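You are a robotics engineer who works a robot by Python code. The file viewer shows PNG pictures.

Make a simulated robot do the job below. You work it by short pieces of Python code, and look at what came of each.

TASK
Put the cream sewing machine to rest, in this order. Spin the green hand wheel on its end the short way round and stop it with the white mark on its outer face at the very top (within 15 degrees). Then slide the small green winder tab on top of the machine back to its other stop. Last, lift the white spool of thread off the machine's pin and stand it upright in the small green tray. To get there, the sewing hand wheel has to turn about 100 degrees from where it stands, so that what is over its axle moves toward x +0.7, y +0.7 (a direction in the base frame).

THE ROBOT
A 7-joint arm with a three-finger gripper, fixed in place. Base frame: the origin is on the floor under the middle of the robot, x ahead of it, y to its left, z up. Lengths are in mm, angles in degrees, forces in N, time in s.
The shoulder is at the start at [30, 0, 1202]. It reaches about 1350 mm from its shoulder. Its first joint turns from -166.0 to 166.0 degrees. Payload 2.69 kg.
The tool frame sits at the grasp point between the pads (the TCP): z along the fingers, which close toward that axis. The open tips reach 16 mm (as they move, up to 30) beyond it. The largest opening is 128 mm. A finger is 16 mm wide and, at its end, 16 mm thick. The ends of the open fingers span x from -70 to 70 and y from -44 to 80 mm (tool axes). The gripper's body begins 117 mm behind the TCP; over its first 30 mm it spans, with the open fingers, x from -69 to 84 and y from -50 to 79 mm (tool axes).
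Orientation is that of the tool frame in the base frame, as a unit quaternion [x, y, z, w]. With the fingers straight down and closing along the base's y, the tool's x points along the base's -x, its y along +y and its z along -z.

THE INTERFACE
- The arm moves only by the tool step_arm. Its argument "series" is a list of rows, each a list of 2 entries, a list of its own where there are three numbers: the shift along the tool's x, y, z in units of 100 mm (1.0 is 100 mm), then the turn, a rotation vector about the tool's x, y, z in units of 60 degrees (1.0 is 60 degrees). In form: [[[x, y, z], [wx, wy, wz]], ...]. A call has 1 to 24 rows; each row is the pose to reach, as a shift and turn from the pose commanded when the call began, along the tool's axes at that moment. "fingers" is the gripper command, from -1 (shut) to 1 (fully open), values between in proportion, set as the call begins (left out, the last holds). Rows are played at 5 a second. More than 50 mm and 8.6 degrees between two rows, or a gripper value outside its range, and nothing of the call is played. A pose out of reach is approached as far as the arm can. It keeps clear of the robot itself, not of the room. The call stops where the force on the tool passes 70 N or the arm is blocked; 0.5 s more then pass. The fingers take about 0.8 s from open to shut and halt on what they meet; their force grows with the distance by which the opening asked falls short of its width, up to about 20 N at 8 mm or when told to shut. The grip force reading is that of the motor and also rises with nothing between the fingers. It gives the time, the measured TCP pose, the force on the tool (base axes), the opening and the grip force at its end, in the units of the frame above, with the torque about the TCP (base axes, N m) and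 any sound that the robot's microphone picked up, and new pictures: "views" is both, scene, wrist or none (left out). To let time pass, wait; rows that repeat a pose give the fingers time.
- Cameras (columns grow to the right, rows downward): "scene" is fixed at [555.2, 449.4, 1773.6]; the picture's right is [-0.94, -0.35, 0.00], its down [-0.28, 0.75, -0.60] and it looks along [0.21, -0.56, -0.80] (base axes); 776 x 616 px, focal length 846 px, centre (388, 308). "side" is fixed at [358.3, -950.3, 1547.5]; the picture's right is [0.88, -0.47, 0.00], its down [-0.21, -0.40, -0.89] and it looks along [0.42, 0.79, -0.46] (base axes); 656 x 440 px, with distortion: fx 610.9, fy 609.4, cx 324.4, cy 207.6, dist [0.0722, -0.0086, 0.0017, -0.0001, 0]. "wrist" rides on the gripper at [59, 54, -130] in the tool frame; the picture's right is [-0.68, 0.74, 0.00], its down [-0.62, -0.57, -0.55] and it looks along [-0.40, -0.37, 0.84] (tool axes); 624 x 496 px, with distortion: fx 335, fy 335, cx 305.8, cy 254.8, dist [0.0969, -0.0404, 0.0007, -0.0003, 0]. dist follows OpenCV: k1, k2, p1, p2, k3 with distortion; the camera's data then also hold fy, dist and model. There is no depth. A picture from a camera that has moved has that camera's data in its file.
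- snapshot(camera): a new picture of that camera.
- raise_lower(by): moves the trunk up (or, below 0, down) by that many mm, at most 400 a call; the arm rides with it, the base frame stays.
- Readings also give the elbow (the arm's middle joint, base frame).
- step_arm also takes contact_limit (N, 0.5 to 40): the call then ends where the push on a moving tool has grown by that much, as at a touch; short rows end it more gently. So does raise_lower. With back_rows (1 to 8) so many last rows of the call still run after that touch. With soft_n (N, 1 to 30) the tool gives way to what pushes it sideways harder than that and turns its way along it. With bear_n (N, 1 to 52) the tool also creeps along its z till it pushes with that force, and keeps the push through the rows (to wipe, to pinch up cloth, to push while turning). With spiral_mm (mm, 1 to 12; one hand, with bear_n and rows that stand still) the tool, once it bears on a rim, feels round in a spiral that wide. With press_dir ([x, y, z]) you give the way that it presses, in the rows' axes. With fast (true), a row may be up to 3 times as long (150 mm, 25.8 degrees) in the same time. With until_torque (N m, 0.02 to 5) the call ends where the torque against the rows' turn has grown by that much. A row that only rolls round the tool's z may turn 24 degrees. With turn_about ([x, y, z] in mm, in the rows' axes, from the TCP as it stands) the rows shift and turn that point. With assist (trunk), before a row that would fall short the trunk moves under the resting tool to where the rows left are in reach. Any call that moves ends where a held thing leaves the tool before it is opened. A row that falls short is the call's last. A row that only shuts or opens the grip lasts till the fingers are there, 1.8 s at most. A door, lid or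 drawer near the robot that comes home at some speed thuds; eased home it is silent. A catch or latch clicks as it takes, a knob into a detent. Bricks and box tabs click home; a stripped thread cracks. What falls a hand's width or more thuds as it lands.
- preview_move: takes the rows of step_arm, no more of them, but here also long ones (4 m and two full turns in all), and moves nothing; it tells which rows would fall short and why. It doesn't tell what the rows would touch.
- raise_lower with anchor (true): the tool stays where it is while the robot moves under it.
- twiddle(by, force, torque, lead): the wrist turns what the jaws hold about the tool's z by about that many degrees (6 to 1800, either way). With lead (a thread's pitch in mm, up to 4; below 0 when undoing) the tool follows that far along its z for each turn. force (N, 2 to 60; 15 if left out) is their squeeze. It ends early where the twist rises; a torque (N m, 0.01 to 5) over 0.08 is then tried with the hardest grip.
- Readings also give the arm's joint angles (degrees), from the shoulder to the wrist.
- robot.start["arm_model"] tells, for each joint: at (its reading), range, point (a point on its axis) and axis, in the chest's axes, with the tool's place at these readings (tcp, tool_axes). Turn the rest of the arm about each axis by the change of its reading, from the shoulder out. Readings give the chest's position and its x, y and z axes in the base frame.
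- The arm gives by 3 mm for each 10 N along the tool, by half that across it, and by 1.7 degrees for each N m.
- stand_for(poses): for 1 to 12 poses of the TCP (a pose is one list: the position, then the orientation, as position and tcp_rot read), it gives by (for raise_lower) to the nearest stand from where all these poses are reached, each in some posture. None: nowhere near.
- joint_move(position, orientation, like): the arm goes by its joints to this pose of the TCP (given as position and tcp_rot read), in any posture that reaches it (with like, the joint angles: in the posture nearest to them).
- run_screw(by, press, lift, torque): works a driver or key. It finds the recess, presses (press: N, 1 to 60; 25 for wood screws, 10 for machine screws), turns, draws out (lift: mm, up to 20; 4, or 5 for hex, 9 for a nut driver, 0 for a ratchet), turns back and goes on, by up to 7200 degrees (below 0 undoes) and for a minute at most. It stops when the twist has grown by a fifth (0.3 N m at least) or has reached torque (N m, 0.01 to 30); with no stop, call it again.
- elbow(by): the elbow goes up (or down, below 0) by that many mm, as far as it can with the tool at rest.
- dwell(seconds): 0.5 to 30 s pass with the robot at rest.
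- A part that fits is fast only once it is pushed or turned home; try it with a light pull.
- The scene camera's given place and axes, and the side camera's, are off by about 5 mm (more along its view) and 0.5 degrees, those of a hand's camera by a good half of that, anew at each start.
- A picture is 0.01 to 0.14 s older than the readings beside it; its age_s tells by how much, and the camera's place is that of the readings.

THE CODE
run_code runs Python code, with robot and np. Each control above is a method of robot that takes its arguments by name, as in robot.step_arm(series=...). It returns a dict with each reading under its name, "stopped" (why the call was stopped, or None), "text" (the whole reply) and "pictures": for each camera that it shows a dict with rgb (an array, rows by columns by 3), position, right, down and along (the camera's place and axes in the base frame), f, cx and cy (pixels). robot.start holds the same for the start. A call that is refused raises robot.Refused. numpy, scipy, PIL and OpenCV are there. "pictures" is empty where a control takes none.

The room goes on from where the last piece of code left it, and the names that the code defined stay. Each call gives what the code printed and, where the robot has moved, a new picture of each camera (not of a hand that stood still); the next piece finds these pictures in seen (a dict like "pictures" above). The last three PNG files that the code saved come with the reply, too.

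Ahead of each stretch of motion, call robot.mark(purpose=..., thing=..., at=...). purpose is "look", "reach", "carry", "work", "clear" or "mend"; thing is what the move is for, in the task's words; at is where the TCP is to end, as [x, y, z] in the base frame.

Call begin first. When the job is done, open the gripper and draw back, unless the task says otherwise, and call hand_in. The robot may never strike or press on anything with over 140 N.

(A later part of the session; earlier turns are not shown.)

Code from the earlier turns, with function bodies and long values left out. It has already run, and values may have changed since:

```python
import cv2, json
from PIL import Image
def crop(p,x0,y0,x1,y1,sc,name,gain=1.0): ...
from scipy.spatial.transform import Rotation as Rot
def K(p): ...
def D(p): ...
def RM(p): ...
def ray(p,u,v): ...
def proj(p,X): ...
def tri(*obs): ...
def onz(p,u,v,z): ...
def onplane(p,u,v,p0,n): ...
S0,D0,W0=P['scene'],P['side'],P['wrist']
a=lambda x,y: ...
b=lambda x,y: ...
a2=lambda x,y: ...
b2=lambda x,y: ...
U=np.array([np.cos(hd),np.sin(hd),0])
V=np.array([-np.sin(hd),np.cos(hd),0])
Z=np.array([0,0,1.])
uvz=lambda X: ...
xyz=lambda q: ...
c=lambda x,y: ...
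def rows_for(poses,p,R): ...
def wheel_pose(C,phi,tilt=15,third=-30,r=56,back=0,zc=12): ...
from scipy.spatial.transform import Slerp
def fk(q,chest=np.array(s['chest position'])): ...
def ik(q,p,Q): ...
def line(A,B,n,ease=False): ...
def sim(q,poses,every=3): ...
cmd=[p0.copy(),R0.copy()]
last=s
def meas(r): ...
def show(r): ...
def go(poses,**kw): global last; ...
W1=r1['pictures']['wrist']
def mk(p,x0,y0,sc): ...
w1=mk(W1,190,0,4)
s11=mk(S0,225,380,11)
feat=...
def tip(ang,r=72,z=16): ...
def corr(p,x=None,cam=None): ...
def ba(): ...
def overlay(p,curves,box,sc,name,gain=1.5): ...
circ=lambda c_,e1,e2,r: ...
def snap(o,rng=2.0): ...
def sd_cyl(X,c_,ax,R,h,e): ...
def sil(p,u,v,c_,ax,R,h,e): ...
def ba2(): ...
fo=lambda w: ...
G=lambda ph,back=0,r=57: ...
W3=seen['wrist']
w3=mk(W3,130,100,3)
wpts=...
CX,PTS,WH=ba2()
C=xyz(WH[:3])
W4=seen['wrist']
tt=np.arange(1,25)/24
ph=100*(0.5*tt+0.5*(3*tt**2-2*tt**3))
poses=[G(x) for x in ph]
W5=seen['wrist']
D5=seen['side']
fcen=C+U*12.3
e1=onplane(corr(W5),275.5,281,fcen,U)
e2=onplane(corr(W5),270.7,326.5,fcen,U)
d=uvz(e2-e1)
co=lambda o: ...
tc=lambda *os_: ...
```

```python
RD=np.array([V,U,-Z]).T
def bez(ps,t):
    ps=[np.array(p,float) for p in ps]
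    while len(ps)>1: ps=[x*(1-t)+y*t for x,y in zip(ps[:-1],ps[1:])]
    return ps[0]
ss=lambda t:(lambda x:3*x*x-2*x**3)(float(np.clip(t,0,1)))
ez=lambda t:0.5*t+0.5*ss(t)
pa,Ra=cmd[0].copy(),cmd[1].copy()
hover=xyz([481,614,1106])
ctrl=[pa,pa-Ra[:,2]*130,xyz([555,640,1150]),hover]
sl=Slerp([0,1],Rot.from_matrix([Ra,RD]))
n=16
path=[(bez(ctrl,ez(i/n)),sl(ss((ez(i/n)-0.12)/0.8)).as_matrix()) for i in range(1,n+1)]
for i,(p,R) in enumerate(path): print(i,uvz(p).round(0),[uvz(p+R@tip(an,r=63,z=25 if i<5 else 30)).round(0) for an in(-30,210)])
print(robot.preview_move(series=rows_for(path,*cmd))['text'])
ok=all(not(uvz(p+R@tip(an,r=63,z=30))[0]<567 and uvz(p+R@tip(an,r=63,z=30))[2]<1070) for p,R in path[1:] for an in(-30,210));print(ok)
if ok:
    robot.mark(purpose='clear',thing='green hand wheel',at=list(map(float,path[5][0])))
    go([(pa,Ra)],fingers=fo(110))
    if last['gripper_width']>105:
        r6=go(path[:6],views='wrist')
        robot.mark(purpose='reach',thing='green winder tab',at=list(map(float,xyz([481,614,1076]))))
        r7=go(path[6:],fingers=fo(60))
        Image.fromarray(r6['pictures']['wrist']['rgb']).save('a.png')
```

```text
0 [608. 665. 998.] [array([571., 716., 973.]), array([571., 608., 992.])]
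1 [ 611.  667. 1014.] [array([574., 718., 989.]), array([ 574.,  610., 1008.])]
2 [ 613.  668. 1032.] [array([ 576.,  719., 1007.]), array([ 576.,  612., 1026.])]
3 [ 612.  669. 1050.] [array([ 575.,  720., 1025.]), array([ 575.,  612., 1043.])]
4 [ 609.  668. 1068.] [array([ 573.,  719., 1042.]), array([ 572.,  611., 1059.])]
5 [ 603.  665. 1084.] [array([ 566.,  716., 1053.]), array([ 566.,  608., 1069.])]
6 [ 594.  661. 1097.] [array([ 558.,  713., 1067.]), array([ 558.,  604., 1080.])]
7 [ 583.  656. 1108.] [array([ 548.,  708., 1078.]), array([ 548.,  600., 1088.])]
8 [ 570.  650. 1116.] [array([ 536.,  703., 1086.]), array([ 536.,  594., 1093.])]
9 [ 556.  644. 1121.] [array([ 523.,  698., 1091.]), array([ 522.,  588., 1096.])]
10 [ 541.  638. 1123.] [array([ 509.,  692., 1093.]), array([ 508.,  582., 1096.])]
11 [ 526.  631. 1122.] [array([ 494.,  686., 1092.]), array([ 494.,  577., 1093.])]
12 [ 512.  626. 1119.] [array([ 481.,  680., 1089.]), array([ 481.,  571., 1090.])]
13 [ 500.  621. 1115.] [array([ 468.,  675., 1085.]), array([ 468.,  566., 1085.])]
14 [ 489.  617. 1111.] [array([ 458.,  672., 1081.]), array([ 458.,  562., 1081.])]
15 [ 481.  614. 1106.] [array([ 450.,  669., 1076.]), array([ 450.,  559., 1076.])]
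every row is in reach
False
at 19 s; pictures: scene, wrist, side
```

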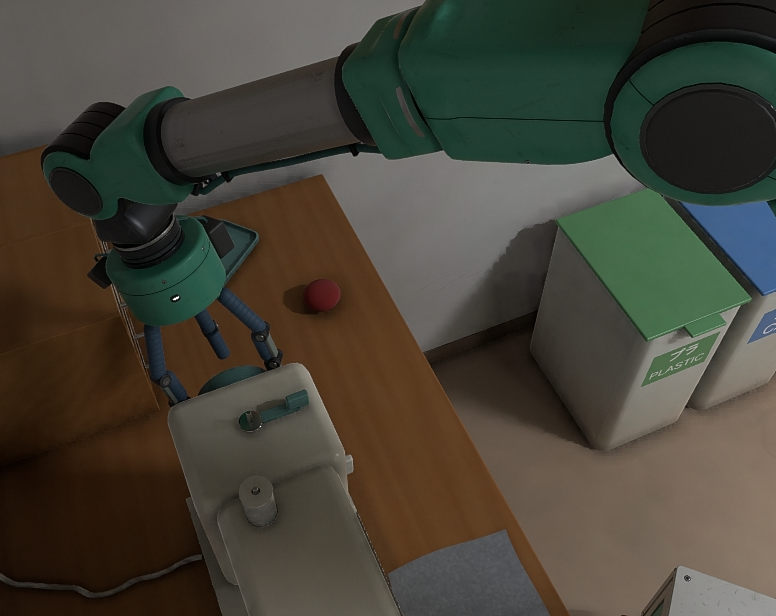

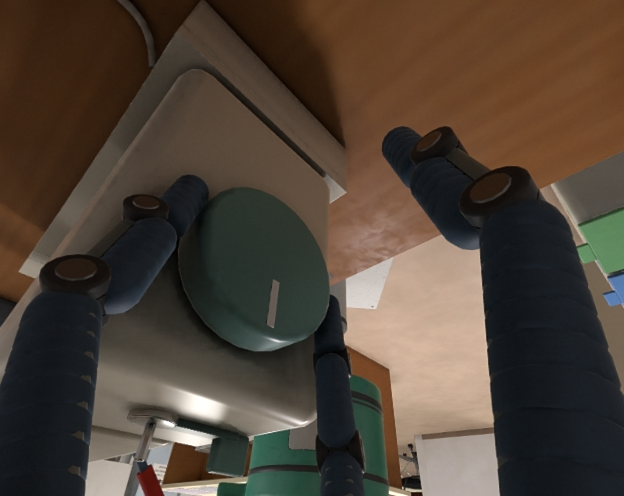

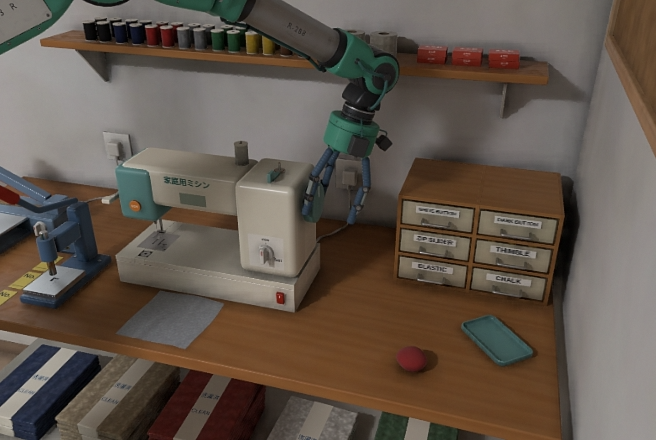

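```python
ctrl=[pa,pa-Ra[:,2]*140,xyz([570,640,1152]),hover]
path=[(bez(ctrl,ez(i/n)),sl(ss((ez(i/n)-0.12)/0.8)).as_matrix()) for i in range(1,n+1)]
robot.mark(purpose='clear',thing='green hand wheel',at=list(map(float,path[5][0])))
go([(pa,Ra)],fingers=fo(110))
if last['gripper_width']>105:
    r6=go(path[:6],views='wrist')
    robot.mark(purpose='reach',thing='green winder tab',at=list(map(float,xyz([481,614,1076]))))
    r7=go(path[6:],fingers=fo(60))
    Image.fromarray(r6['pictures']['wrist']['rgb']).save('a.png')
```

```text
stop None | t 20.6 uvz [603.54 663.82 986.4 ] F uvz [-0.78 -0.78  1.1 ] M uvz [-0.01 -0.   -0.02] w 110.5 ff 0.1 q [-1.4, 56.0, 1.8, 61.8, 4.0, 77.8, 136.6] chest [0.7, 0.6, 1201.9]
    mean force: [0.38, -1.82, -1.02]
    joints allow a turn about the tool's z of: [30.0, -300.0]
   err [-1.4   1.09  1.45] [-0.22 -0.33 -0.06]
stop None | t 22.4 uvz [ 606.35  667.08 1087.4 ] F uvz [ 0.07  0.07 -0.2 ] M uvz [ 0.01 -0.02 -0.01] w 110.5 ff 0.0 q [-1.5, 50.4, 0.2, 62.4, 3.5, 81.3, 136.8] chest [0.5, 0.5, 1201.8]
    joints allow a turn about the tool's z of: [30.0, -300.0]
   err [-1.35  1.27 -0.87] [-0.13  0.13  0.08]
stop None | t 24.8 uvz [ 480.39  614.46 1106.8 ] F uvz [-0.14  0.14  0.1 ] M uvz [-0.01 -0.04  0.  ] w 59.9 ff 0.0 q [-7.2, 25.9, 8.5, 91.7, -0.3, 54.0, 142.3] chest [0.7, 0.7, 1201.9]
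    joints allow a turn about the tool's z of: [30.0, -310.0]
   err [-0.61  0.46  0.8 ] [-0.3  -0.12  0.23]
at 25 s; pictures: scene, wrist, side, a.png
```

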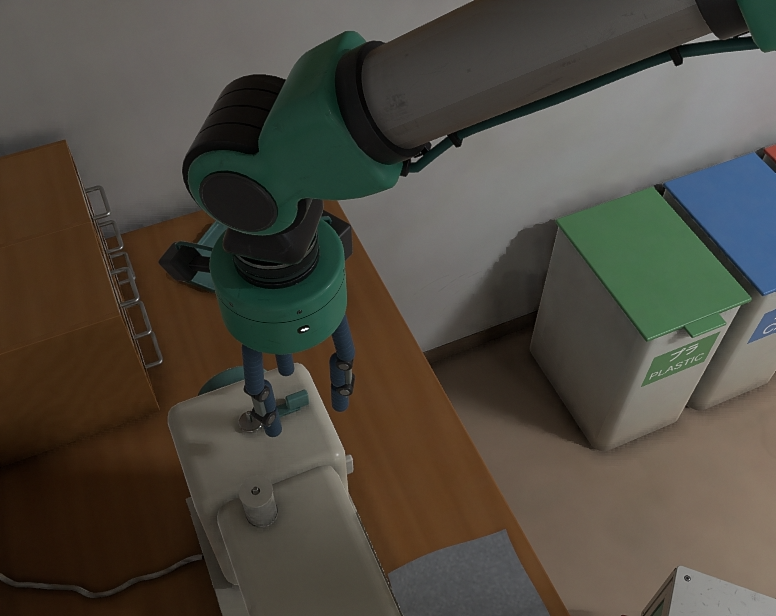

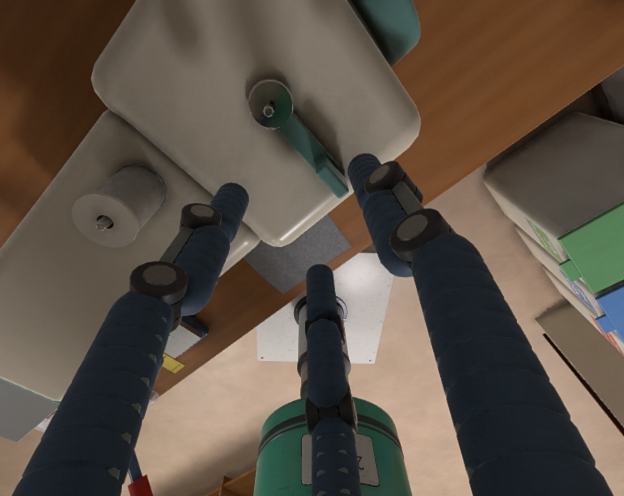

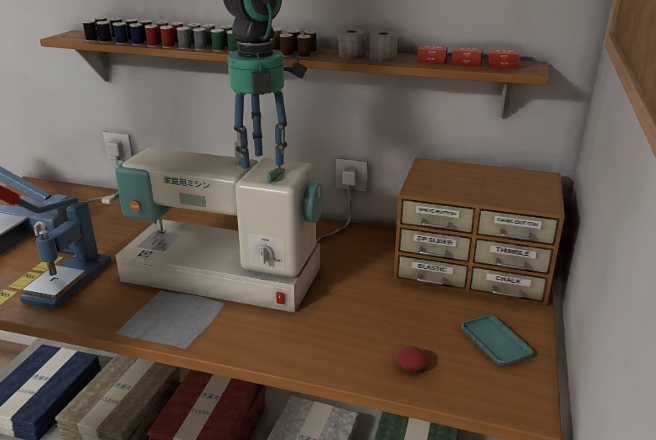

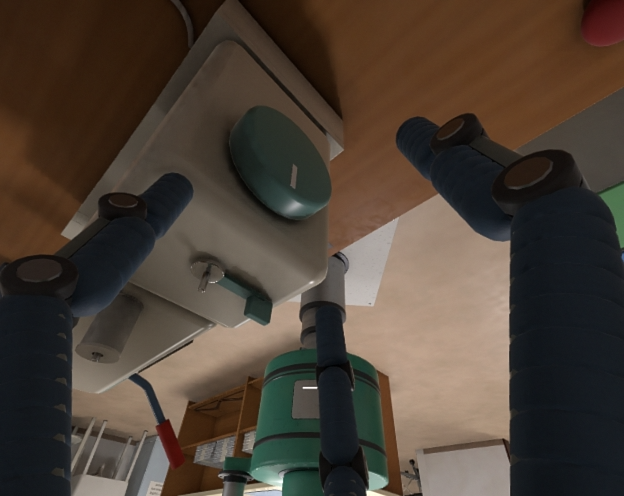

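```python
W6=r6['pictures']['wrist'];W6['cam']='wrist'
def grab():
    for k in seen: seen[k]['cam']=k
    return seen['wrist'],seen['scene'],seen['side']
W7,S7,D7=grab();p7,R7=meas(r7)
e1=onplane(corr(W6),295,165,fcen,U);e2=onplane(corr(W6),292.8,187,fcen,U)
d=uvz(e2-e1);print(uvz(e1),uvz(e2),'mark angle',np.degrees(np.arctan2(d[1],d[2])))
def box(c_,h):
    pts=[]
    for ax in range(3):
        o=[i for i in range(3) if i!=ax]
        for s1 in(-1,1):
            for s2_ in(-1,1):
                for t in np.linspace(-1,1,9):
                    q_=np.zeros(3);q_[ax]=t;q_[o[0]]=s1;q_[o[1]]=s2_;pts.append(xyz(np.array(c_)+q_*h))
    return np.array(pts)
fs=[circ(p7+R7@tip(an,r=38,z=28),R7[:,0],R7[:,1],7.8) for an in (90,-30,210)]
mods=[box([500.5,614,1051],np.array([4,11,10])),circ(xyz([501,663,1045]),U,V,12),circ(xyz([409,682.5,1085]),U,V,15),circ(xyz([409,682.5,1039]),U,V,15)]
overlay(corr(W7),fs+mods,(50,60,430,310),3,'a.png',1.7)
overlay(corr(D7),fs+mods,(220,125,330,235),9,'b.png',1.4)
overlay(corr(S7),fs+mods,(220,350,370,540),5,'c.png',1.6)
```

```text
[585.09 663.62 995.57] [ 585.09  663.25 1019.94] mark angle -0.8744540509436799
at 25 s; pictures: a.png, b.png, c.png
```

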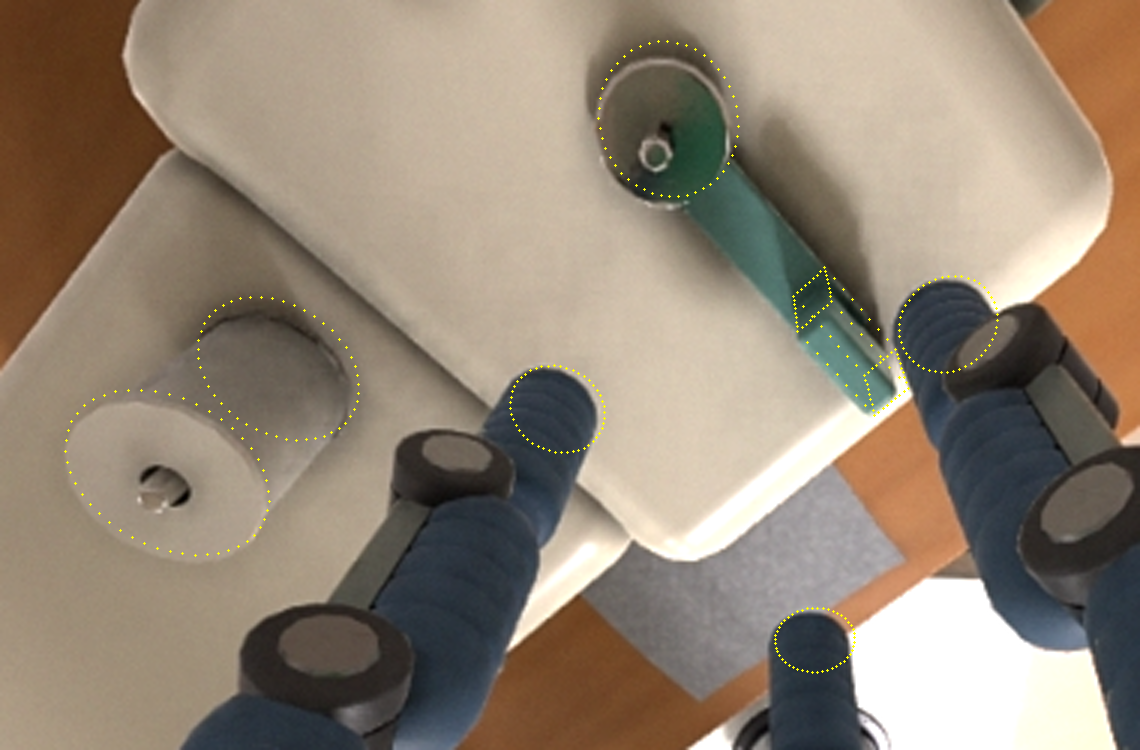

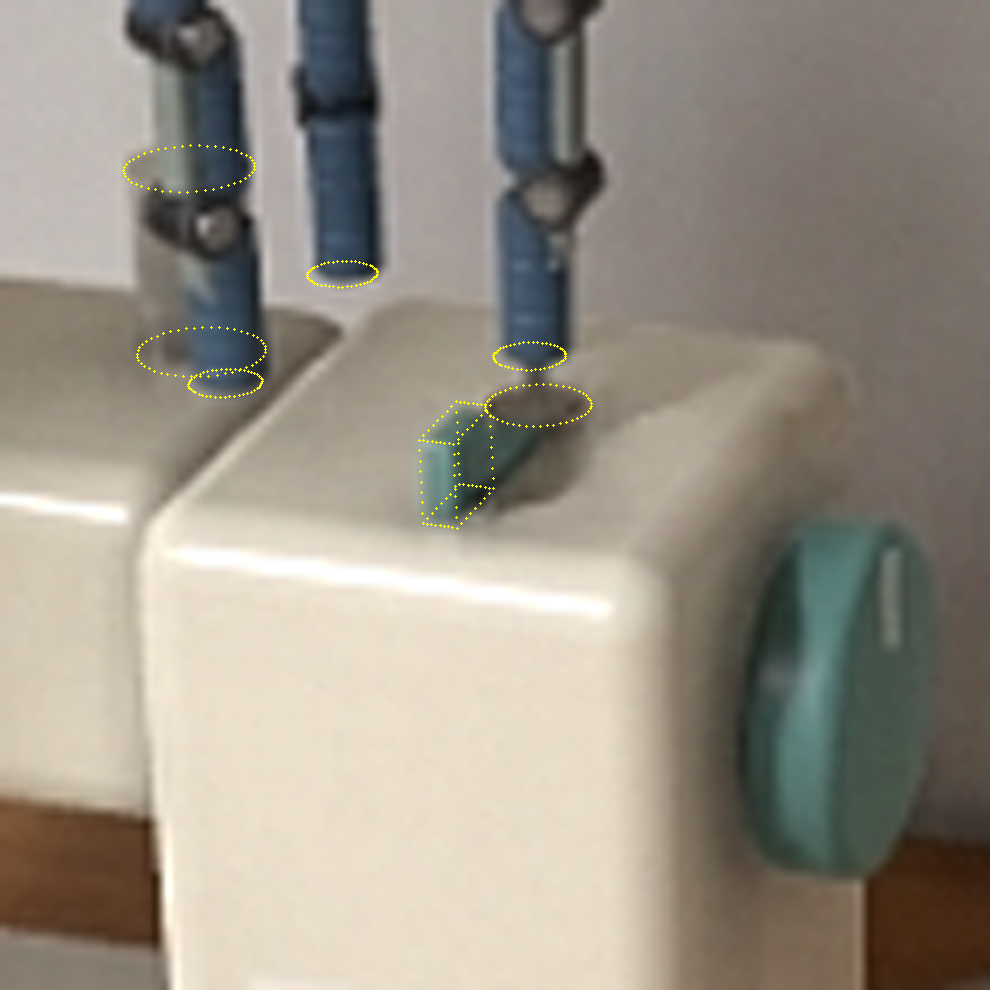

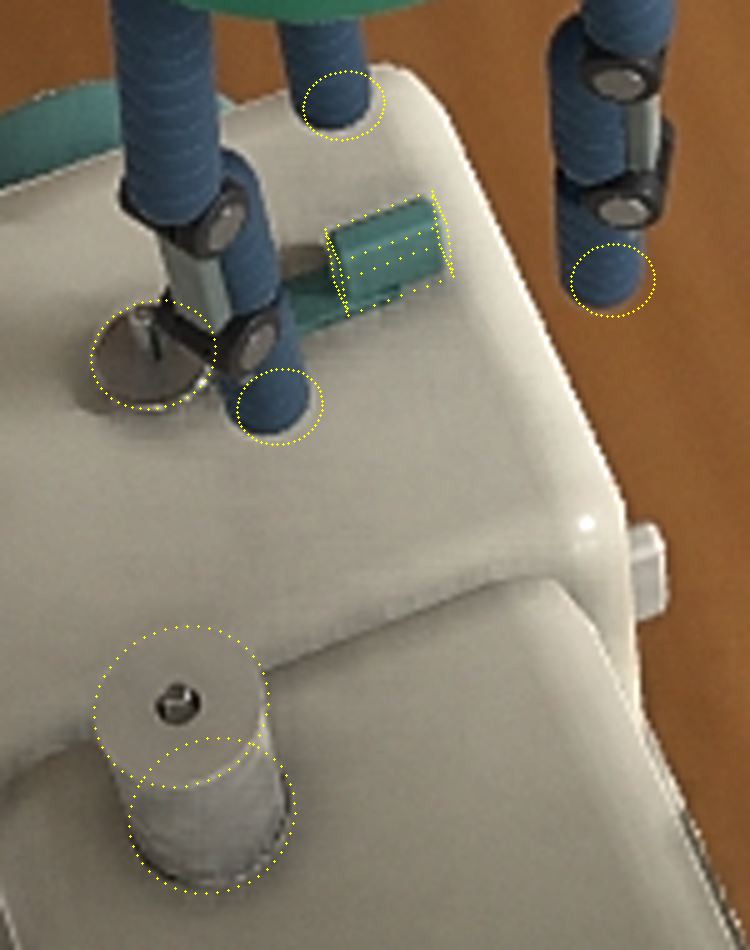

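```python
low=xyz([480,613,1078])
go(line(tuple(cmd),(low,RD),4,True),contact_limit=5)
if last['stopped'] is None:
    robot.mark(purpose='work',thing='green winder tab',at=list(map(float,xyz([455,613,1078]))))
    r8=go(line(tuple(cmd),(xyz([448,613,1078]),RD),16),contact_limit=6)
```

```text
stop None | t 26.3 uvz [ 479.19  614.38 1079.7 ] F uvz [-0.28 -0.28  0.3 ] M uvz [-0.04 -0.01 -0.01] w 59.9 ff 0.1 q [-7.2, 26.9, 9.7, 92.1, -0.2, 51.6, 142.3] chest [0.7, 0.6, 1201.8]
    joints allow a turn about the tool's z of: [30.0, -310.0]
   err [-0.81  1.38  1.7 ] [-0.36  0.03  0.23]
stop stopped in row 12: the force on the tool changed by as much as was asked; the commanded pose now lies on the row's line, as far along as the tool got | t 29.2 uvz [ 461.87  613.12 1077.9 ] F uvz [ 2.55 -0.42 -0.7 ] M uvz [-0.02 -0.04  0.02] w 61.0 ff 0.9 q [-8.3, 25.6, 10.2, 93.6, -0.3, 50.8, 143.4] chest [0.8, 0.5, 1201.9]
    joints allow a turn about the tool's z of: [30.0, -310.0]
    stopped in row 12: the force on the tool changed by as much as was asked; the commanded pose now lies on the row's line, as far along as the tool got
   err [13.87  0.12 -0.1 ] [-0.3  -0.12  0.23]
at 29 s; pictures: scene, wrist, side
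```

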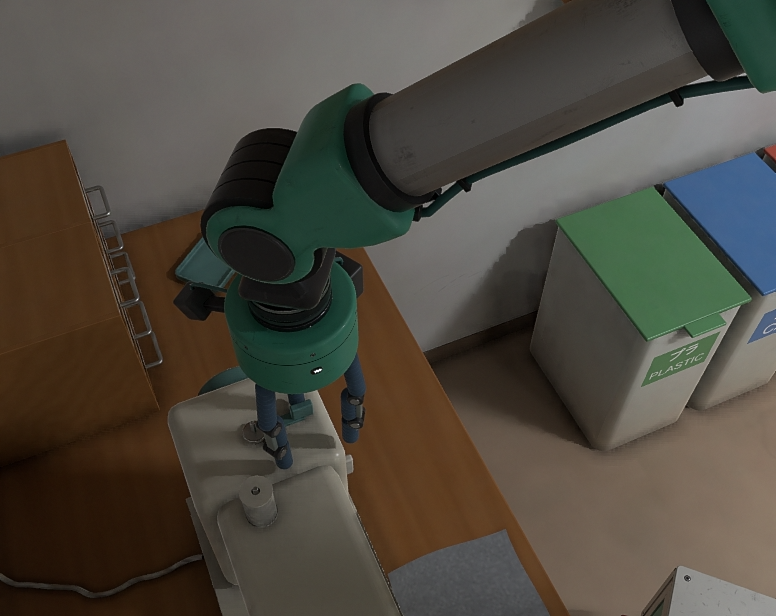

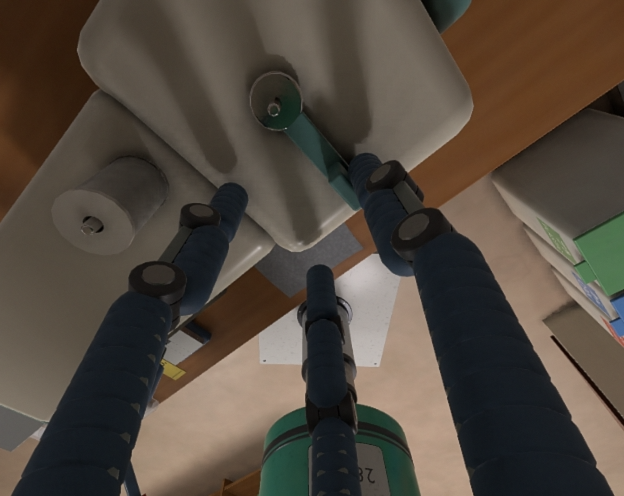

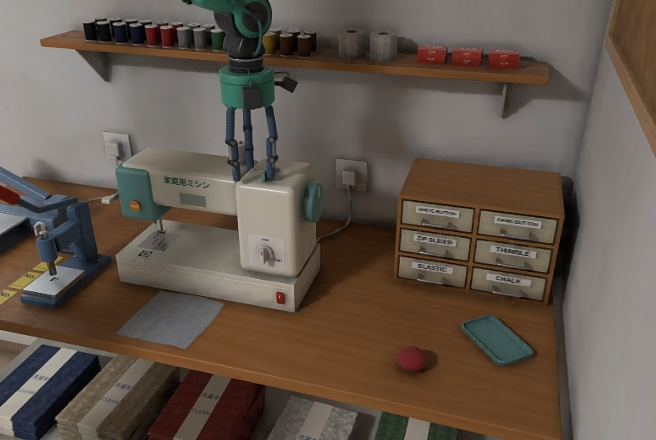

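```python
W8,S8,D8=grab();p8,R8=meas(r8)
w7=mk(W7,50,60,3)
crop(W8,40,55,380,270,3,'a.png',1.8)
im=np.hstack([S0['rgb'][375:460,225:325],S8['rgb'][375:460,225:325]])
Image.fromarray(cv2.resize(np.clip(im*1.6,0,255).astype(np.uint8),None,fx=6,fy=6,interpolation=cv2.INTER_CUBIC)).save('b.png')
crop(W6,60,240,290,380,5,'c.png',1.8)
print(uvz(onz(*co(w7(655,153)),1061.5)),uvz(onz(corr(W8),273.5,109.5,1061.5)))
print(r8['text'])
```

```text
[ 498.89  662.45 1061.5 ] [ 488.    664.57 1061.5 ]
t: 29.2
position: [760.5, 104.3, 1077.9]
tcp_rot: [0.924, 0.383, -0.002, 0.002]
ft_force: [1.5, -2.1, -0.7]
moment: [-0.04, -0.01, 0.02]
gripper_width: 61.0
finger_force: 0.9
joint angles: [-8.3, 25.6, 10.2, 93.6, -0.3, 50.8, 143.4]
elbow: [346.5, 47.3, 1645.9]
joints allow a turn about the tool's z of: [30.0, -310.0]
trunk travel left (down, up): [-149.0, 201.0]
chest position: [0.8, 0.5, 1201.9]
chest axes: [[1.0, 0.0001, -0.0002], [-0.0001, 1.0, 0.0001], [0.0002, -0.0001, 1.0]]
stopped in row 12: the force on the tool changed by as much as was asked; the commanded pose now lies on the row's line, as far along as the tool got
at 29 s; pictures: a.png, b.png, c.png
```

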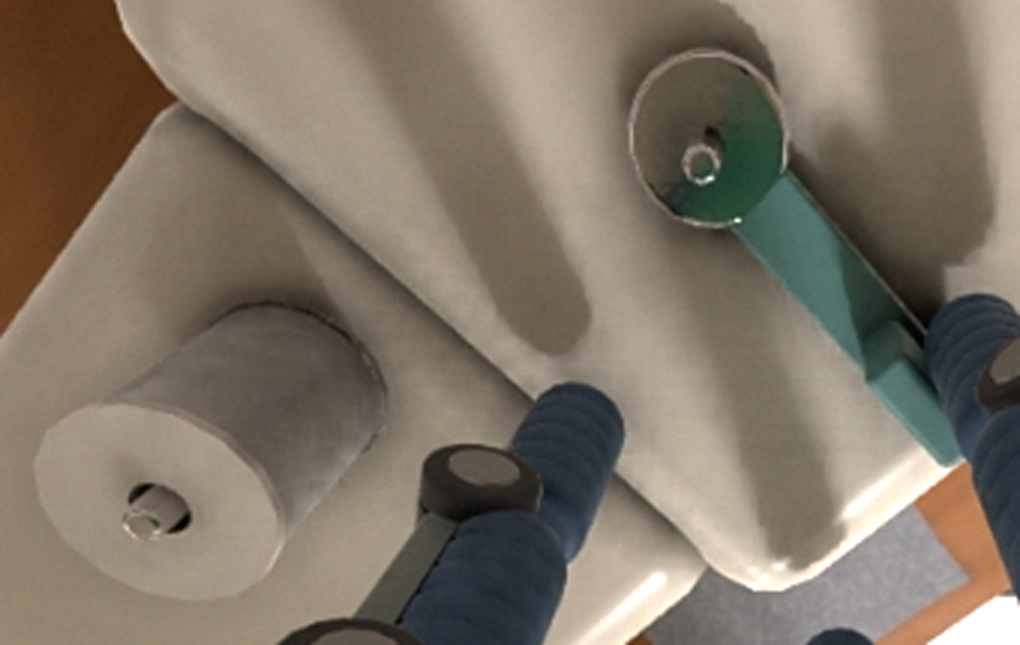

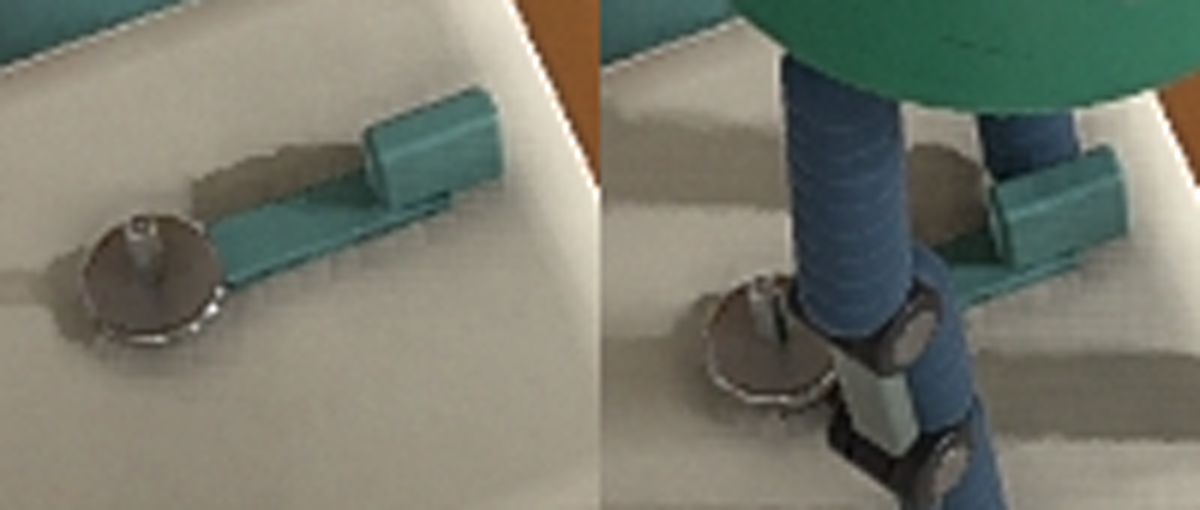

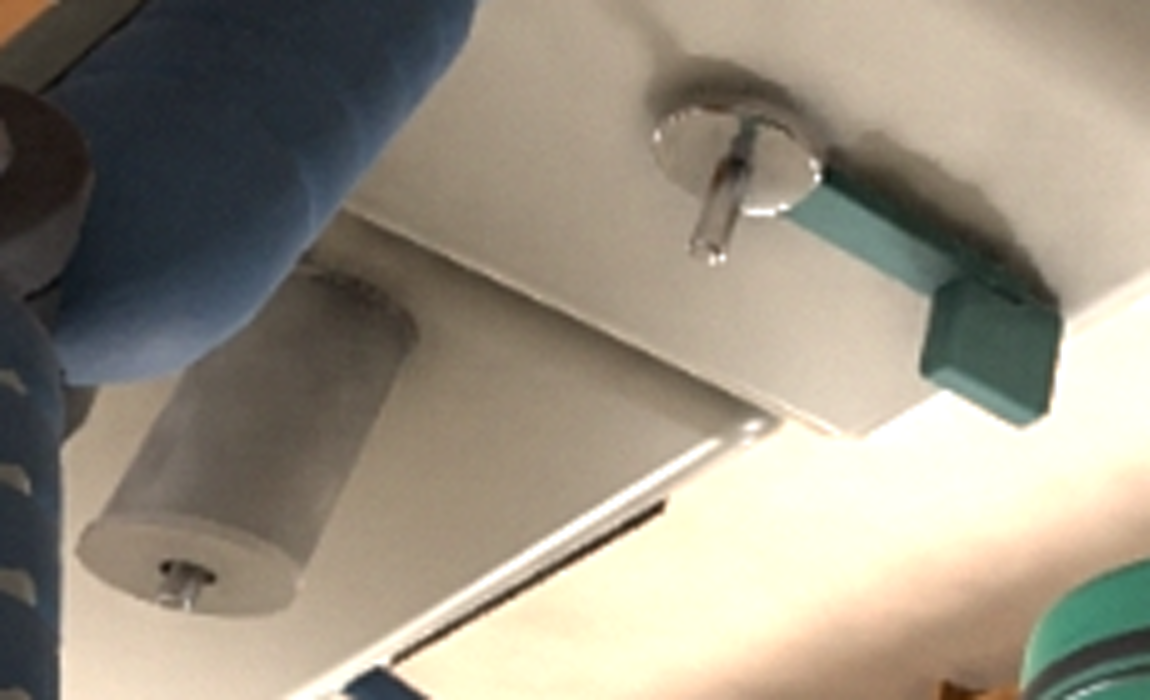

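```python
w8=mk(W8,40,55,3);w6=mk(W6,60,240,5);w5=mk(W5,110,390,6);d5=mk(D5,220,125,11);w1b=mk(W1,195,5,9);s7=mk(S7,220,350,5);s8=mk(S8,225,375,6);s0b=mk(S0,225,375,6)
print('travel',uvz(onz(*co(s8(163,285)),1061.5)-onz(*co(s0b(140,226)),1061.5)))
feat['spindle']+=[w5(178,420),w6(709,252),w7(655,153)]
feat['pin']=[a(422,594),d5(228,182),w1b(150,97),w6(174,601),w7(153,498),w8(144,524)]
feat['spooltop']=[s7(178,704),d5(229,203),w1b(172,142),w6(188,572),w7(164,486),w8(158,508)]
feat['spindle2']=[s8(163,285),w8(702,164)]
CX,PTS,WH=ba2()
st=uvz(PTS['spooltop'])
for o in feat['spooltop']: print(uvz(onz(*co(o),st[2])))
for zb in (1039,1041,1043):
    print(zb,[np.linalg.norm(uvz(onz(*co(o),zb))[:2]-st[:2]).round(1) for o in (w8(265,302),w8(340,325),w8(386,400),w1b(330,596),w1b(420,552),d5(245,447),a(450,751),w6(400,305))])
print('top r',[np.linalg.norm(uvz(onz(*co(o),st[2]))[:2]-st[:2]).round(1) for o in (w8(35,470),w8(90,565),w8(200,599),w8(280,540),w8(130,403),a(356,605),a(492,605))])
trc=[tri(co(a2(*pa_)),co(b2(*pb_)))[0] for pa_,pb_ in [((300,97),(762,303)),((490,170),(605,365)),((285,448),(410,170)),((80,365),(555,126))]]
print([uvz(t_) for t_ in trc],uvz(np.mean(trc,0)),np.mean(trc,0))
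```

```text
travel [-11.66  -0.03   0.  ]
cost 115.34646069401583 128
[[ 4.4   5.16  2.03 -0.21  0.11  0.47]
 [-1.8   2.48  1.18 -0.12 -0.31 -0.05]
 [-2.45  0.57 -1.3   0.06 -0.46 -0.21]]
[ 1.2  0.3 -0.5  0.2 -0.9 -0.8 -0.3  2.8  1.3  1.  -0.3  1.  -0.8 -3.
 -0.3  0.1 -0.  -0.5  0.5  0.1  0.2 -0.1 -3.2 -3.9  2.6  3.5  0.   0.3
  0.7  0.1 -0.1  1.5 -0.5 -0.8 -0.3 -1.2  0.1 -1.8  0.3  0.8  0.2  0.5
 -0.5 -0.2  0.6 -0.8  0.   0.5  0.3  0.8  0.6 -0.1 -0.6  0.   0.5  0.8
  2.3  1.3 -1.7  0.9 -0.6 -0.8  0.1  0.1  0.1 -0.1 -0.5 -0.6 -0.4 -1.1
  0.1  0.1  0.1 -0.1  0.   0.1  0.1 -0.1  0.3  0.5 -0.1 -0.5  0.4 -0.5
 -0.3  0.  -3.1 -4.3  2.9  3.5 -1.   0.4  0.3  0.3 -0.7  1.6 -0.8  0.9
 -1.   1.3  0.6  0.6  0.3 -0.3 -1.1  0.3 -0.2 -1.4  1.  -0.1  0.2  0.2
  0.5 -0.5  0.3 -0.2 -0.2  0.5  0.4 -0.6  0.6  1.5  1.3 -1.4 -2.   0.5
 -0.  -0.3 -2.1 -1.1 -1.3 -1.  -0.6  0.5  2.1  0.4 -0.4 -0.   0.6  0.6
  0.4  0.6 -0.9  0.5  0.5  0.8  0.7 -0.4  1.6  0.  -0.5 -1.5 -2.2  0.
 -0.2 -0.5  0.  -0.1 -1.2  0.1 -0.1  0.7  0.   0.8  1.6  0.6  0.  -0.1
  0.6  1.1 -2.8  0.  -0.8  0.5  0.3]
spindle [ 498.88  663.05 1060.87]
pin [ 406.93  683.26 1089.84]
mark_in [584.78 646.73 978.64]
mark_out [584.69 623.91 974.52]
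base_bot [558.29 571.92 762.95]
base_top [560.31 570.9  832.6 ]
base_back [559.45 749.44 830.31]
ball [820.8  483.06 777.67]
tcorner [1076.06  386.12  761.12]
box1 [731.5  753.3  977.94]
tray [968.48 602.09 769.05]
spooltop [ 406.67  683.5  1085.44]
spindle2 [ 487.77  664.28 1060.58]
wheel [572.26 661.23 981.13  41.26  11.85   4.02   7.79  15.16] [0.33 0.4  0.22 0.17 0.41 0.8  0.14 0.58]
[ 407.02  683.51 1085.44]
[ 407.48  681.79 1085.44]
[ 406.83  682.81 1085.44]
[ 406.83  683.4  1085.44]
[ 406.02  682.16 1085.44]
[ 407.05  684.45 1085.44]
1039 [np.float64(14.5), np.float64(14.2), np.float64(13.9), np.float64(12.1), np.float64(11.4), np.float64(11.1), np.float64(14.1), np.float64(13.2)]
1041 [np.float64(15.1), np.float64(15.3), np.float64(14.6), np.float64(16.9), np.float64(17.5), np.float64(15.9), np.float64(15.0), np.float64(15.7)]
1043 [np.float64(15.7), np.float64(16.4), np.float64(15.4), np.float64(22.6), np.float64(23.8), np.float64(20.6), np.float64(15.9), np.float64(18.5)]
top r [np.float64(15.1), np.float64(14.7), np.float64(13.7), np.float64(14.5), np.float64(16.0), np.float64(14.5), np.float64(15.1)]
[array([1032.98,  577.92,  774.95]), array([979.95, 530.72, 771.22]), array([898.93, 623.54, 771.56]), array([953.44, 671.35, 772.29])] [966.32 600.88 772.51] [1107.27 -262.27  772.51]
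at 29 s; pictures: none, as the robot has not moved
```

```python
ST=xyz([407,683.3,1085.4])
al=11
e_=U*np.cos(np.radians(60))+V*np.sin(np.radians(60))
RS=Rot.from_rotvec(np.cross(-Z,e_)*np.radians(al)).as_matrix()@RD
PS=ST-1.4*e_-RS[:,2]*12.0
print(RS[:,2],uvz(PS))
TT=np.array([1103,-243,763+45.])
dyaw=np.degrees(np.arctan2(TT[1],TT[0]-30)-np.arctan2(e_[1],e_[0]));Ry=Rot.from_euler('z',dyaw,degrees=True).as_matrix()
RT=Ry@RS;PTR=TT+Ry@(PS-ST);print(dyaw,uvz(PTR))
q4=lambda p,R:list(map(float,p))+list(map(float,Rot.from_matrix(R).as_quat()))
print('upright hand',robot.stand_for(poses=[q4(TT+Z*10,Ry@RD)])['text'],'| leaning',robot.stand_for(poses=[q4(PTR,RT),q4(PS,RS)])['text'])
pa,Ra=cmd[0].copy(),RD;cmd[1]=RD
hov=PS+Z*32
ctrl=[pa,pa+xyz([12,-6,68]),hov+xyz([6,-8,34]),hov]
sl=Slerp([0,1],Rot.from_matrix([Ra,RS]));n=14
path=[(bez(ctrl,ez(i/n)),sl(ss((ez(i/n)-0.12)/0.8)).as_matrix()) for i in range(1,n+1)]
for p,R in path:
    pts=np.array([p+R@tip(an,r=38,z=z_) for an in(90,-30,210) for z_ in (25,10,-10)])
    print(uvz(p).round(0),(sd_cyl(pts,ST-Z*20,Z,15,25,1).min()-8).round(1),uvz(p+R@tip(90,r=38,z=30)).round(0))
print(robot.preview_move(series=rows_for(path[1::2]+[(PS,RS),(PS+Z*70,RS),(PTR+np.array([-80,10,200]),RT),(PTR+Z*50,RT),(PTR-Z*6,RT)],*cmd))['text'])
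```

```text
[ 0.18  0.05 -0.98] [ 405.16  680.1  1097.18]
-27.56040725226071 [946.52 609.45 819.78]
upright hand by: None | leaning by: None
[ 463.  613. 1086.] 29.8 [ 501.  613. 1056.]
[ 463.  613. 1097.] 29.6 [ 501.  613. 1067.]
[ 462.  615. 1108.] 27.4 [ 500.  615. 1078.]
[ 459.  619. 1118.] 22.7 [ 497.  620. 1089.]
[ 454.  625. 1128.] 18.7 [ 493.  626. 1099.]
[ 448.  633. 1136.] 17.7 [ 487.  634. 1107.]
[ 440.  641. 1142.] 20.3 [ 480.  644. 1114.]
[ 432.  650. 1145.] 24.2 [ 472.  653. 1118.]
[ 424.  659. 1146.] 25.8 [ 465.  662. 1119.]
[ 418.  666. 1145.] 25.6 [ 458.  670. 1119.]
[ 412.  672. 1142.] 25.3 [ 453.  676. 1116.]
[ 408.  676. 1138.] 20.4 [ 449.  681. 1112.]
[ 406.  679. 1133.] 16.9 [ 447.  683. 1107.]
[ 405.  680. 1129.] 14.6 [ 446.  685. 1103.]
every row is in reach
at 29 s; pictures: scene, wrist, side
```

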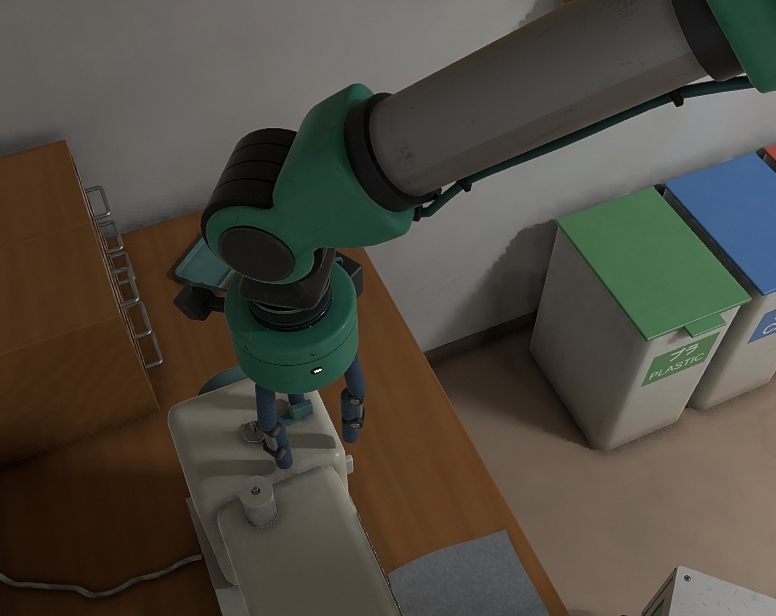

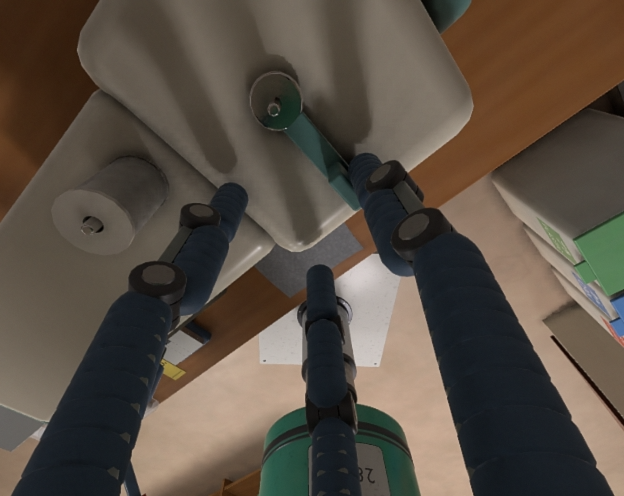

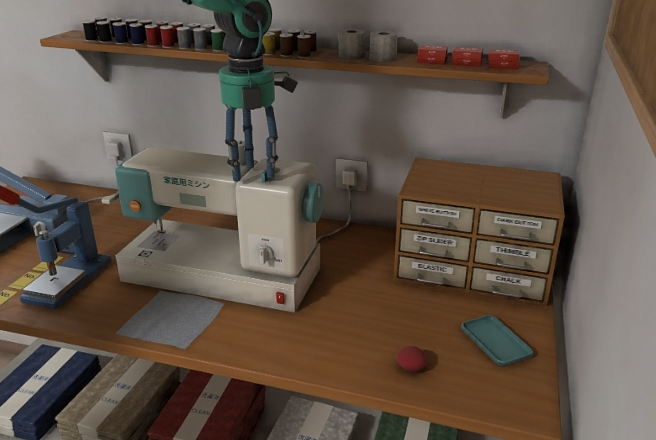

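```python
def poses_for(al,TT):
    RS=Rot.from_rotvec(np.cross(-Z,e_)*np.radians(al)).as_matrix()@RD
    PS=ST-1.4*al/11*e_-RS[:,2]*12.0
    dyaw=np.degrees(np.arctan2(TT[1],TT[0]-30)-np.arctan2(e_[1],e_[0]));Ry=Rot.from_euler('z',dyaw,degrees=True).as_matrix()
    return (PS,RS),(TT+Ry@(PS-ST),Ry@RS)
for al_ in (6,8,11,14,17):
    A_,B_=poses_for(al_,TT)
    wr=B_[0]-280*B_[1][:,2]
    print(al_,np.linalg.norm(wr-[30.5,.5,1202]).round(1),ik([12,80,0,40,0,50,120],*B_)[0].round(0),robot.stand_for(poses=[q4(*A_)])['text'],robot.stand_for(poses=[q4(*B_)])['text'],robot.preview_move(series=rows_for([(A_[0]+Z*70,A_[1]),(B_[0]+np.array([-80,10,200]),B_[1]),B_],*cmd))['text'])
```

```text
6 1073.5 [ 13. 103. -13.   5.   0.  79. 150.] by: 0.0 by: None would fall short: row 3 (row 3: the arm is stretched; short by 12.0 mm and 0.0 degrees; the last pose is in reach with the trunk moved by -100.0 mm; with assist the robot looks for a place from which the rows are in reach)
8 1063.3 [ 13.  91.  -8.  21.   0.  67. 150.] by: 0.0 by: None every row is in reach
11 1048.2 [ 13.  83.  -4.  32.   0.  57. 150.] by: 0.0 by: None every row is in reach
14 1033.3 [ 13.  79.  -2.  38.   0.  50. 150.] by: 0.0 by: None every row is in reach
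17 1018.7 [ 13.  76.   0.  43.   0.  44. 150.] by: 0.0 by: None every row is in reach
at 29 s; pictures: scene, wrist, side
```

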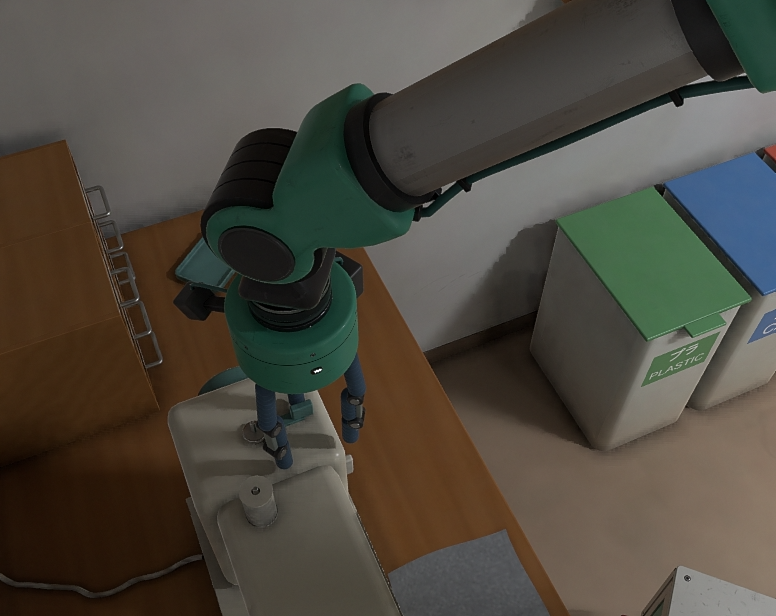

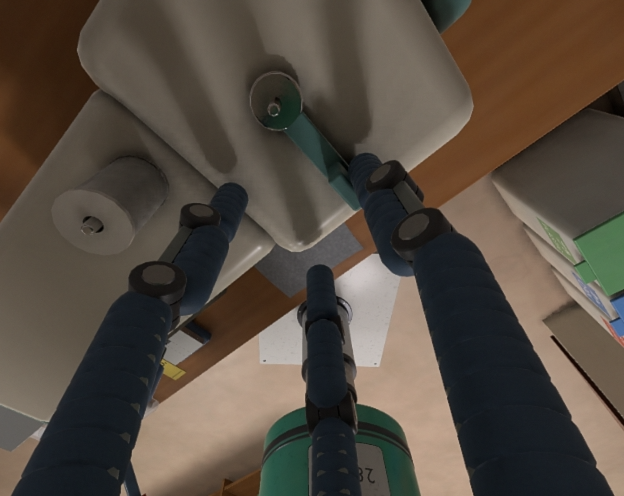

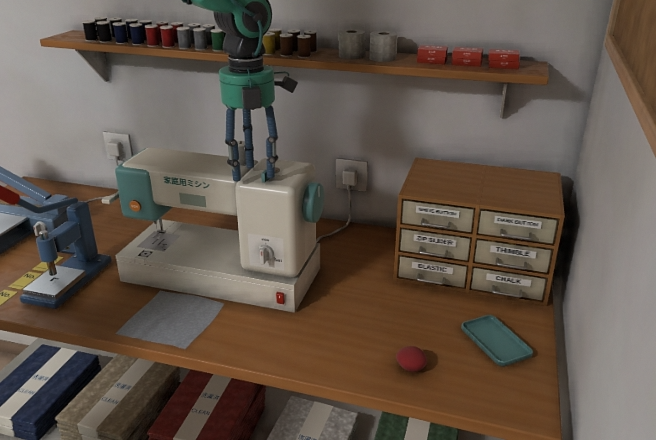

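```python
robot.mark(purpose='reach',thing='white spool of thread',at=list(map(float,PS)))
ctrl=[pa,pa+xyz([20,-5,62]),hov+xyz([6,-8,28]),hov]
path=[(bez(ctrl,ez(i/n)),sl(ss((ez(i/n)-0.12)/0.8)).as_matrix()) for i in range(1,n+1)]
r9=go(path)
W9,S9,D9=None,None,None
```

```text
stop None | t 32.5 uvz [ 404.71  680.45 1130.7 ] F uvz [ 0.   -0.28  0.2 ] M uvz [ 0.01 -0.02 -0.03] w 60.0 ff 0.1 q [-14.6, 20.3, 10.6, 95.7, 0.0, 42.7, 149.7] chest [0.5, 0.6, 1201.9]
    joints allow a turn about the tool's z of: [20.0, -320.0]
   err [-0.45  0.35  1.52] [-0.29  0.19  0.09]
at 33 s; pictures: scene, wrist, side
```

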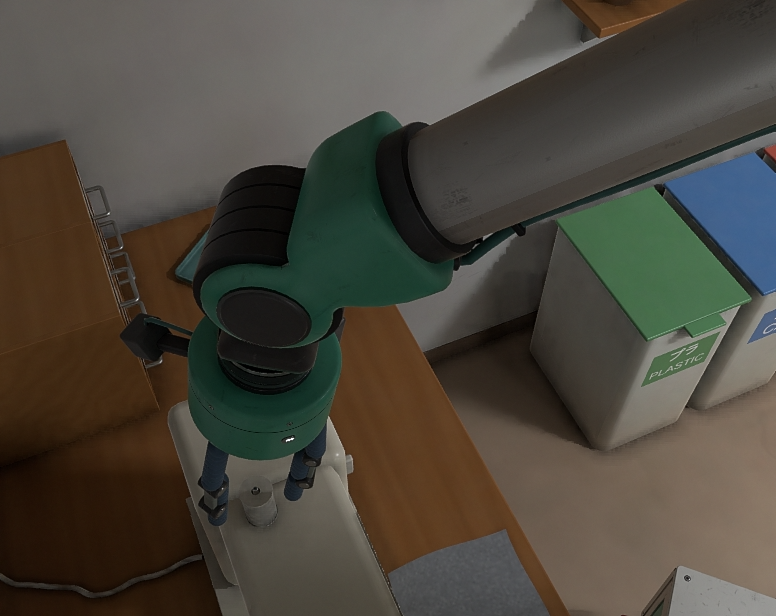

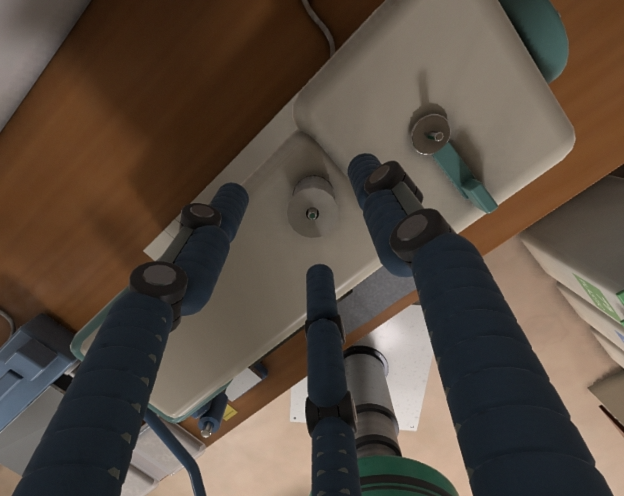

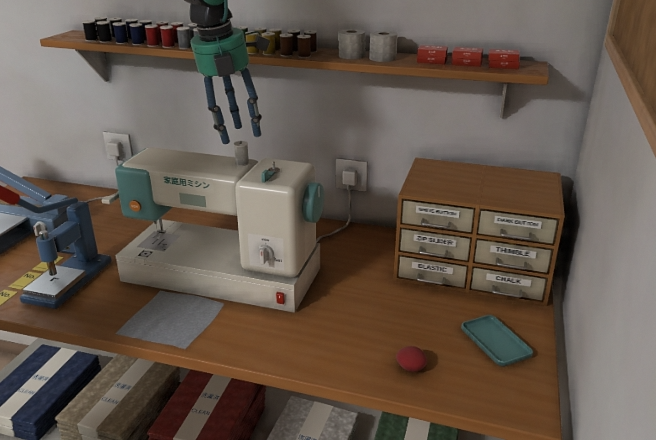

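```python
W9,S9,D9=grab();p9,R9=meas(r9)
print('spindle',uvz(onz(corr(W9),438.5,137,1061)),'spool',uvz(onz(corr(W9),312.5,213.3,1085.4)))
fs=[circ(p9+R9@tip(an,r=38,z=26),R9[:,0],R9[:,1],7.8) for an in (90,-30,210)]
mods=[circ(xyz([488,663.5,1046]),U,V,11),circ(ST,U,V,15),circ(ST-45*Z,U,V,15)]
overlay(corr(W9),fs+mods,(200,100,510,310),3,'a.png',1.7)
overlay(corr(S9),fs+mods,(190,450,330,540),6,'b.png',1.6)
```

```text
spindle [ 486.87  662.37 1061.  ] spool [ 406.47  682.41 1085.4 ]
at 33 s; pictures: a.png, b.png
```

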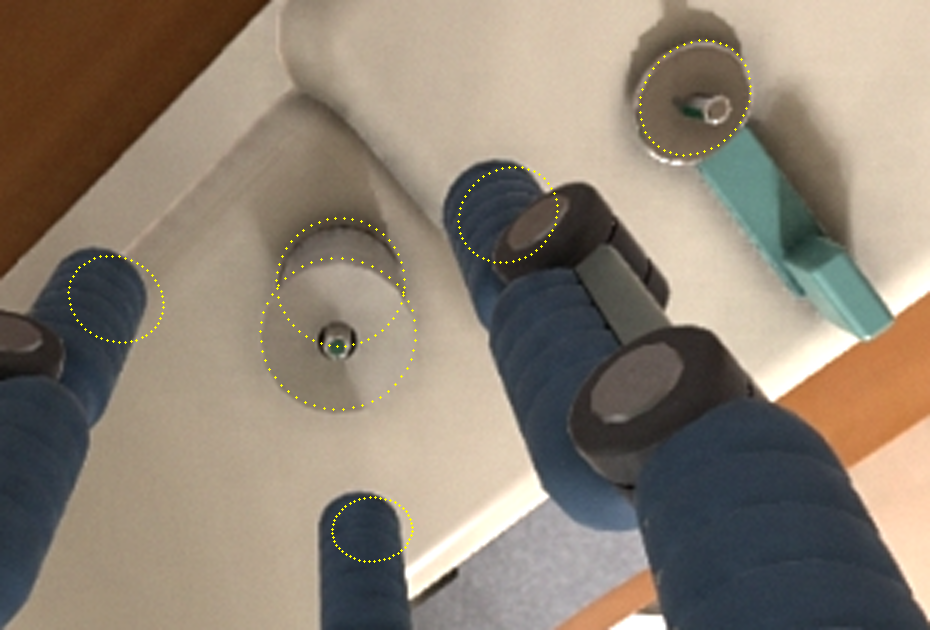

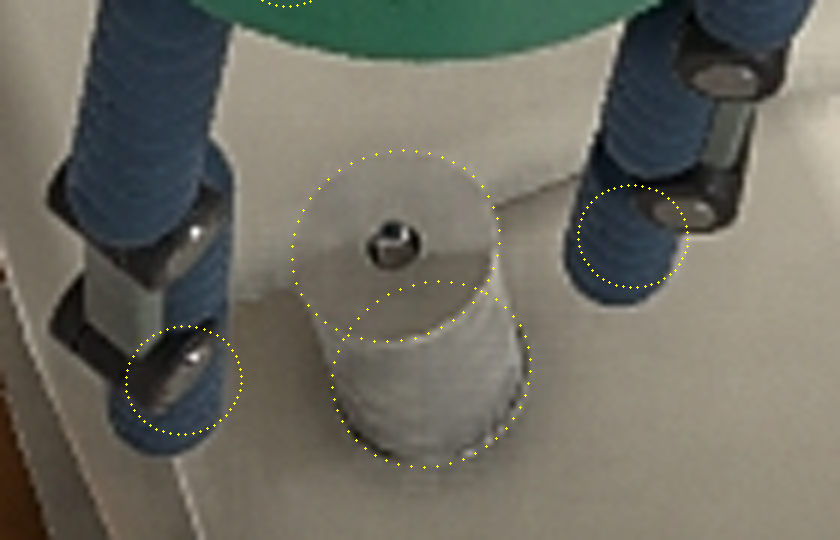

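```python
ST=xyz([408.2,681.4,1085.4]);PS=ST-1.4*e_-RS[:,2]*11.5
go(line(tuple(cmd),(PS,RS),5,True),fingers=fo(46),contact_limit=5)
if last['stopped'] is None:
    r10=go([(PS,RS)],fingers=fo(24))
    Wt=robot.snapshot(camera='side')['pictures']['side'];crop(Wt,200,90,290,180,10,'a.png',1.4)
```

```text
stop None | t 34.4 uvz [ 403.58  678.75 1096.7 ] F uvz [ 0.78 -0.35  0.3 ] M uvz [ 0.02  0.01 -0.01] w 45.9 ff 0.1 q [-14.6, 21.3, 12.1, 96.4, 0.1, 39.6, 149.6] chest [0.4, 0.7, 1201.9]
    joints allow a turn about the tool's z of: [20.0, -320.0]
   err [-2.82  0.46  0.01] [-0.29  0.19  0.09]
stop None | t 35.4 uvz [ 405.57  677.48 1097.6 ] F uvz [ 3.54 -1.97 -0.6 ] M uvz [-0.09 -0.01 -0.03] w 27.6 ff 7.7 q [-14.6, 21.1, 12.2, 96.7, -0.1, 39.1, 149.8] chest [0.5, 0.4, 1201.8]
    mean force: [0.18, -1.87, 0.0]
    joints allow a turn about the tool's z of: [20.0, -320.0]
   err [-0.84 -0.8   0.91] [-0.02 -0.04  0.08]
at 35 s; pictures: scene, wrist, side, a.png
```

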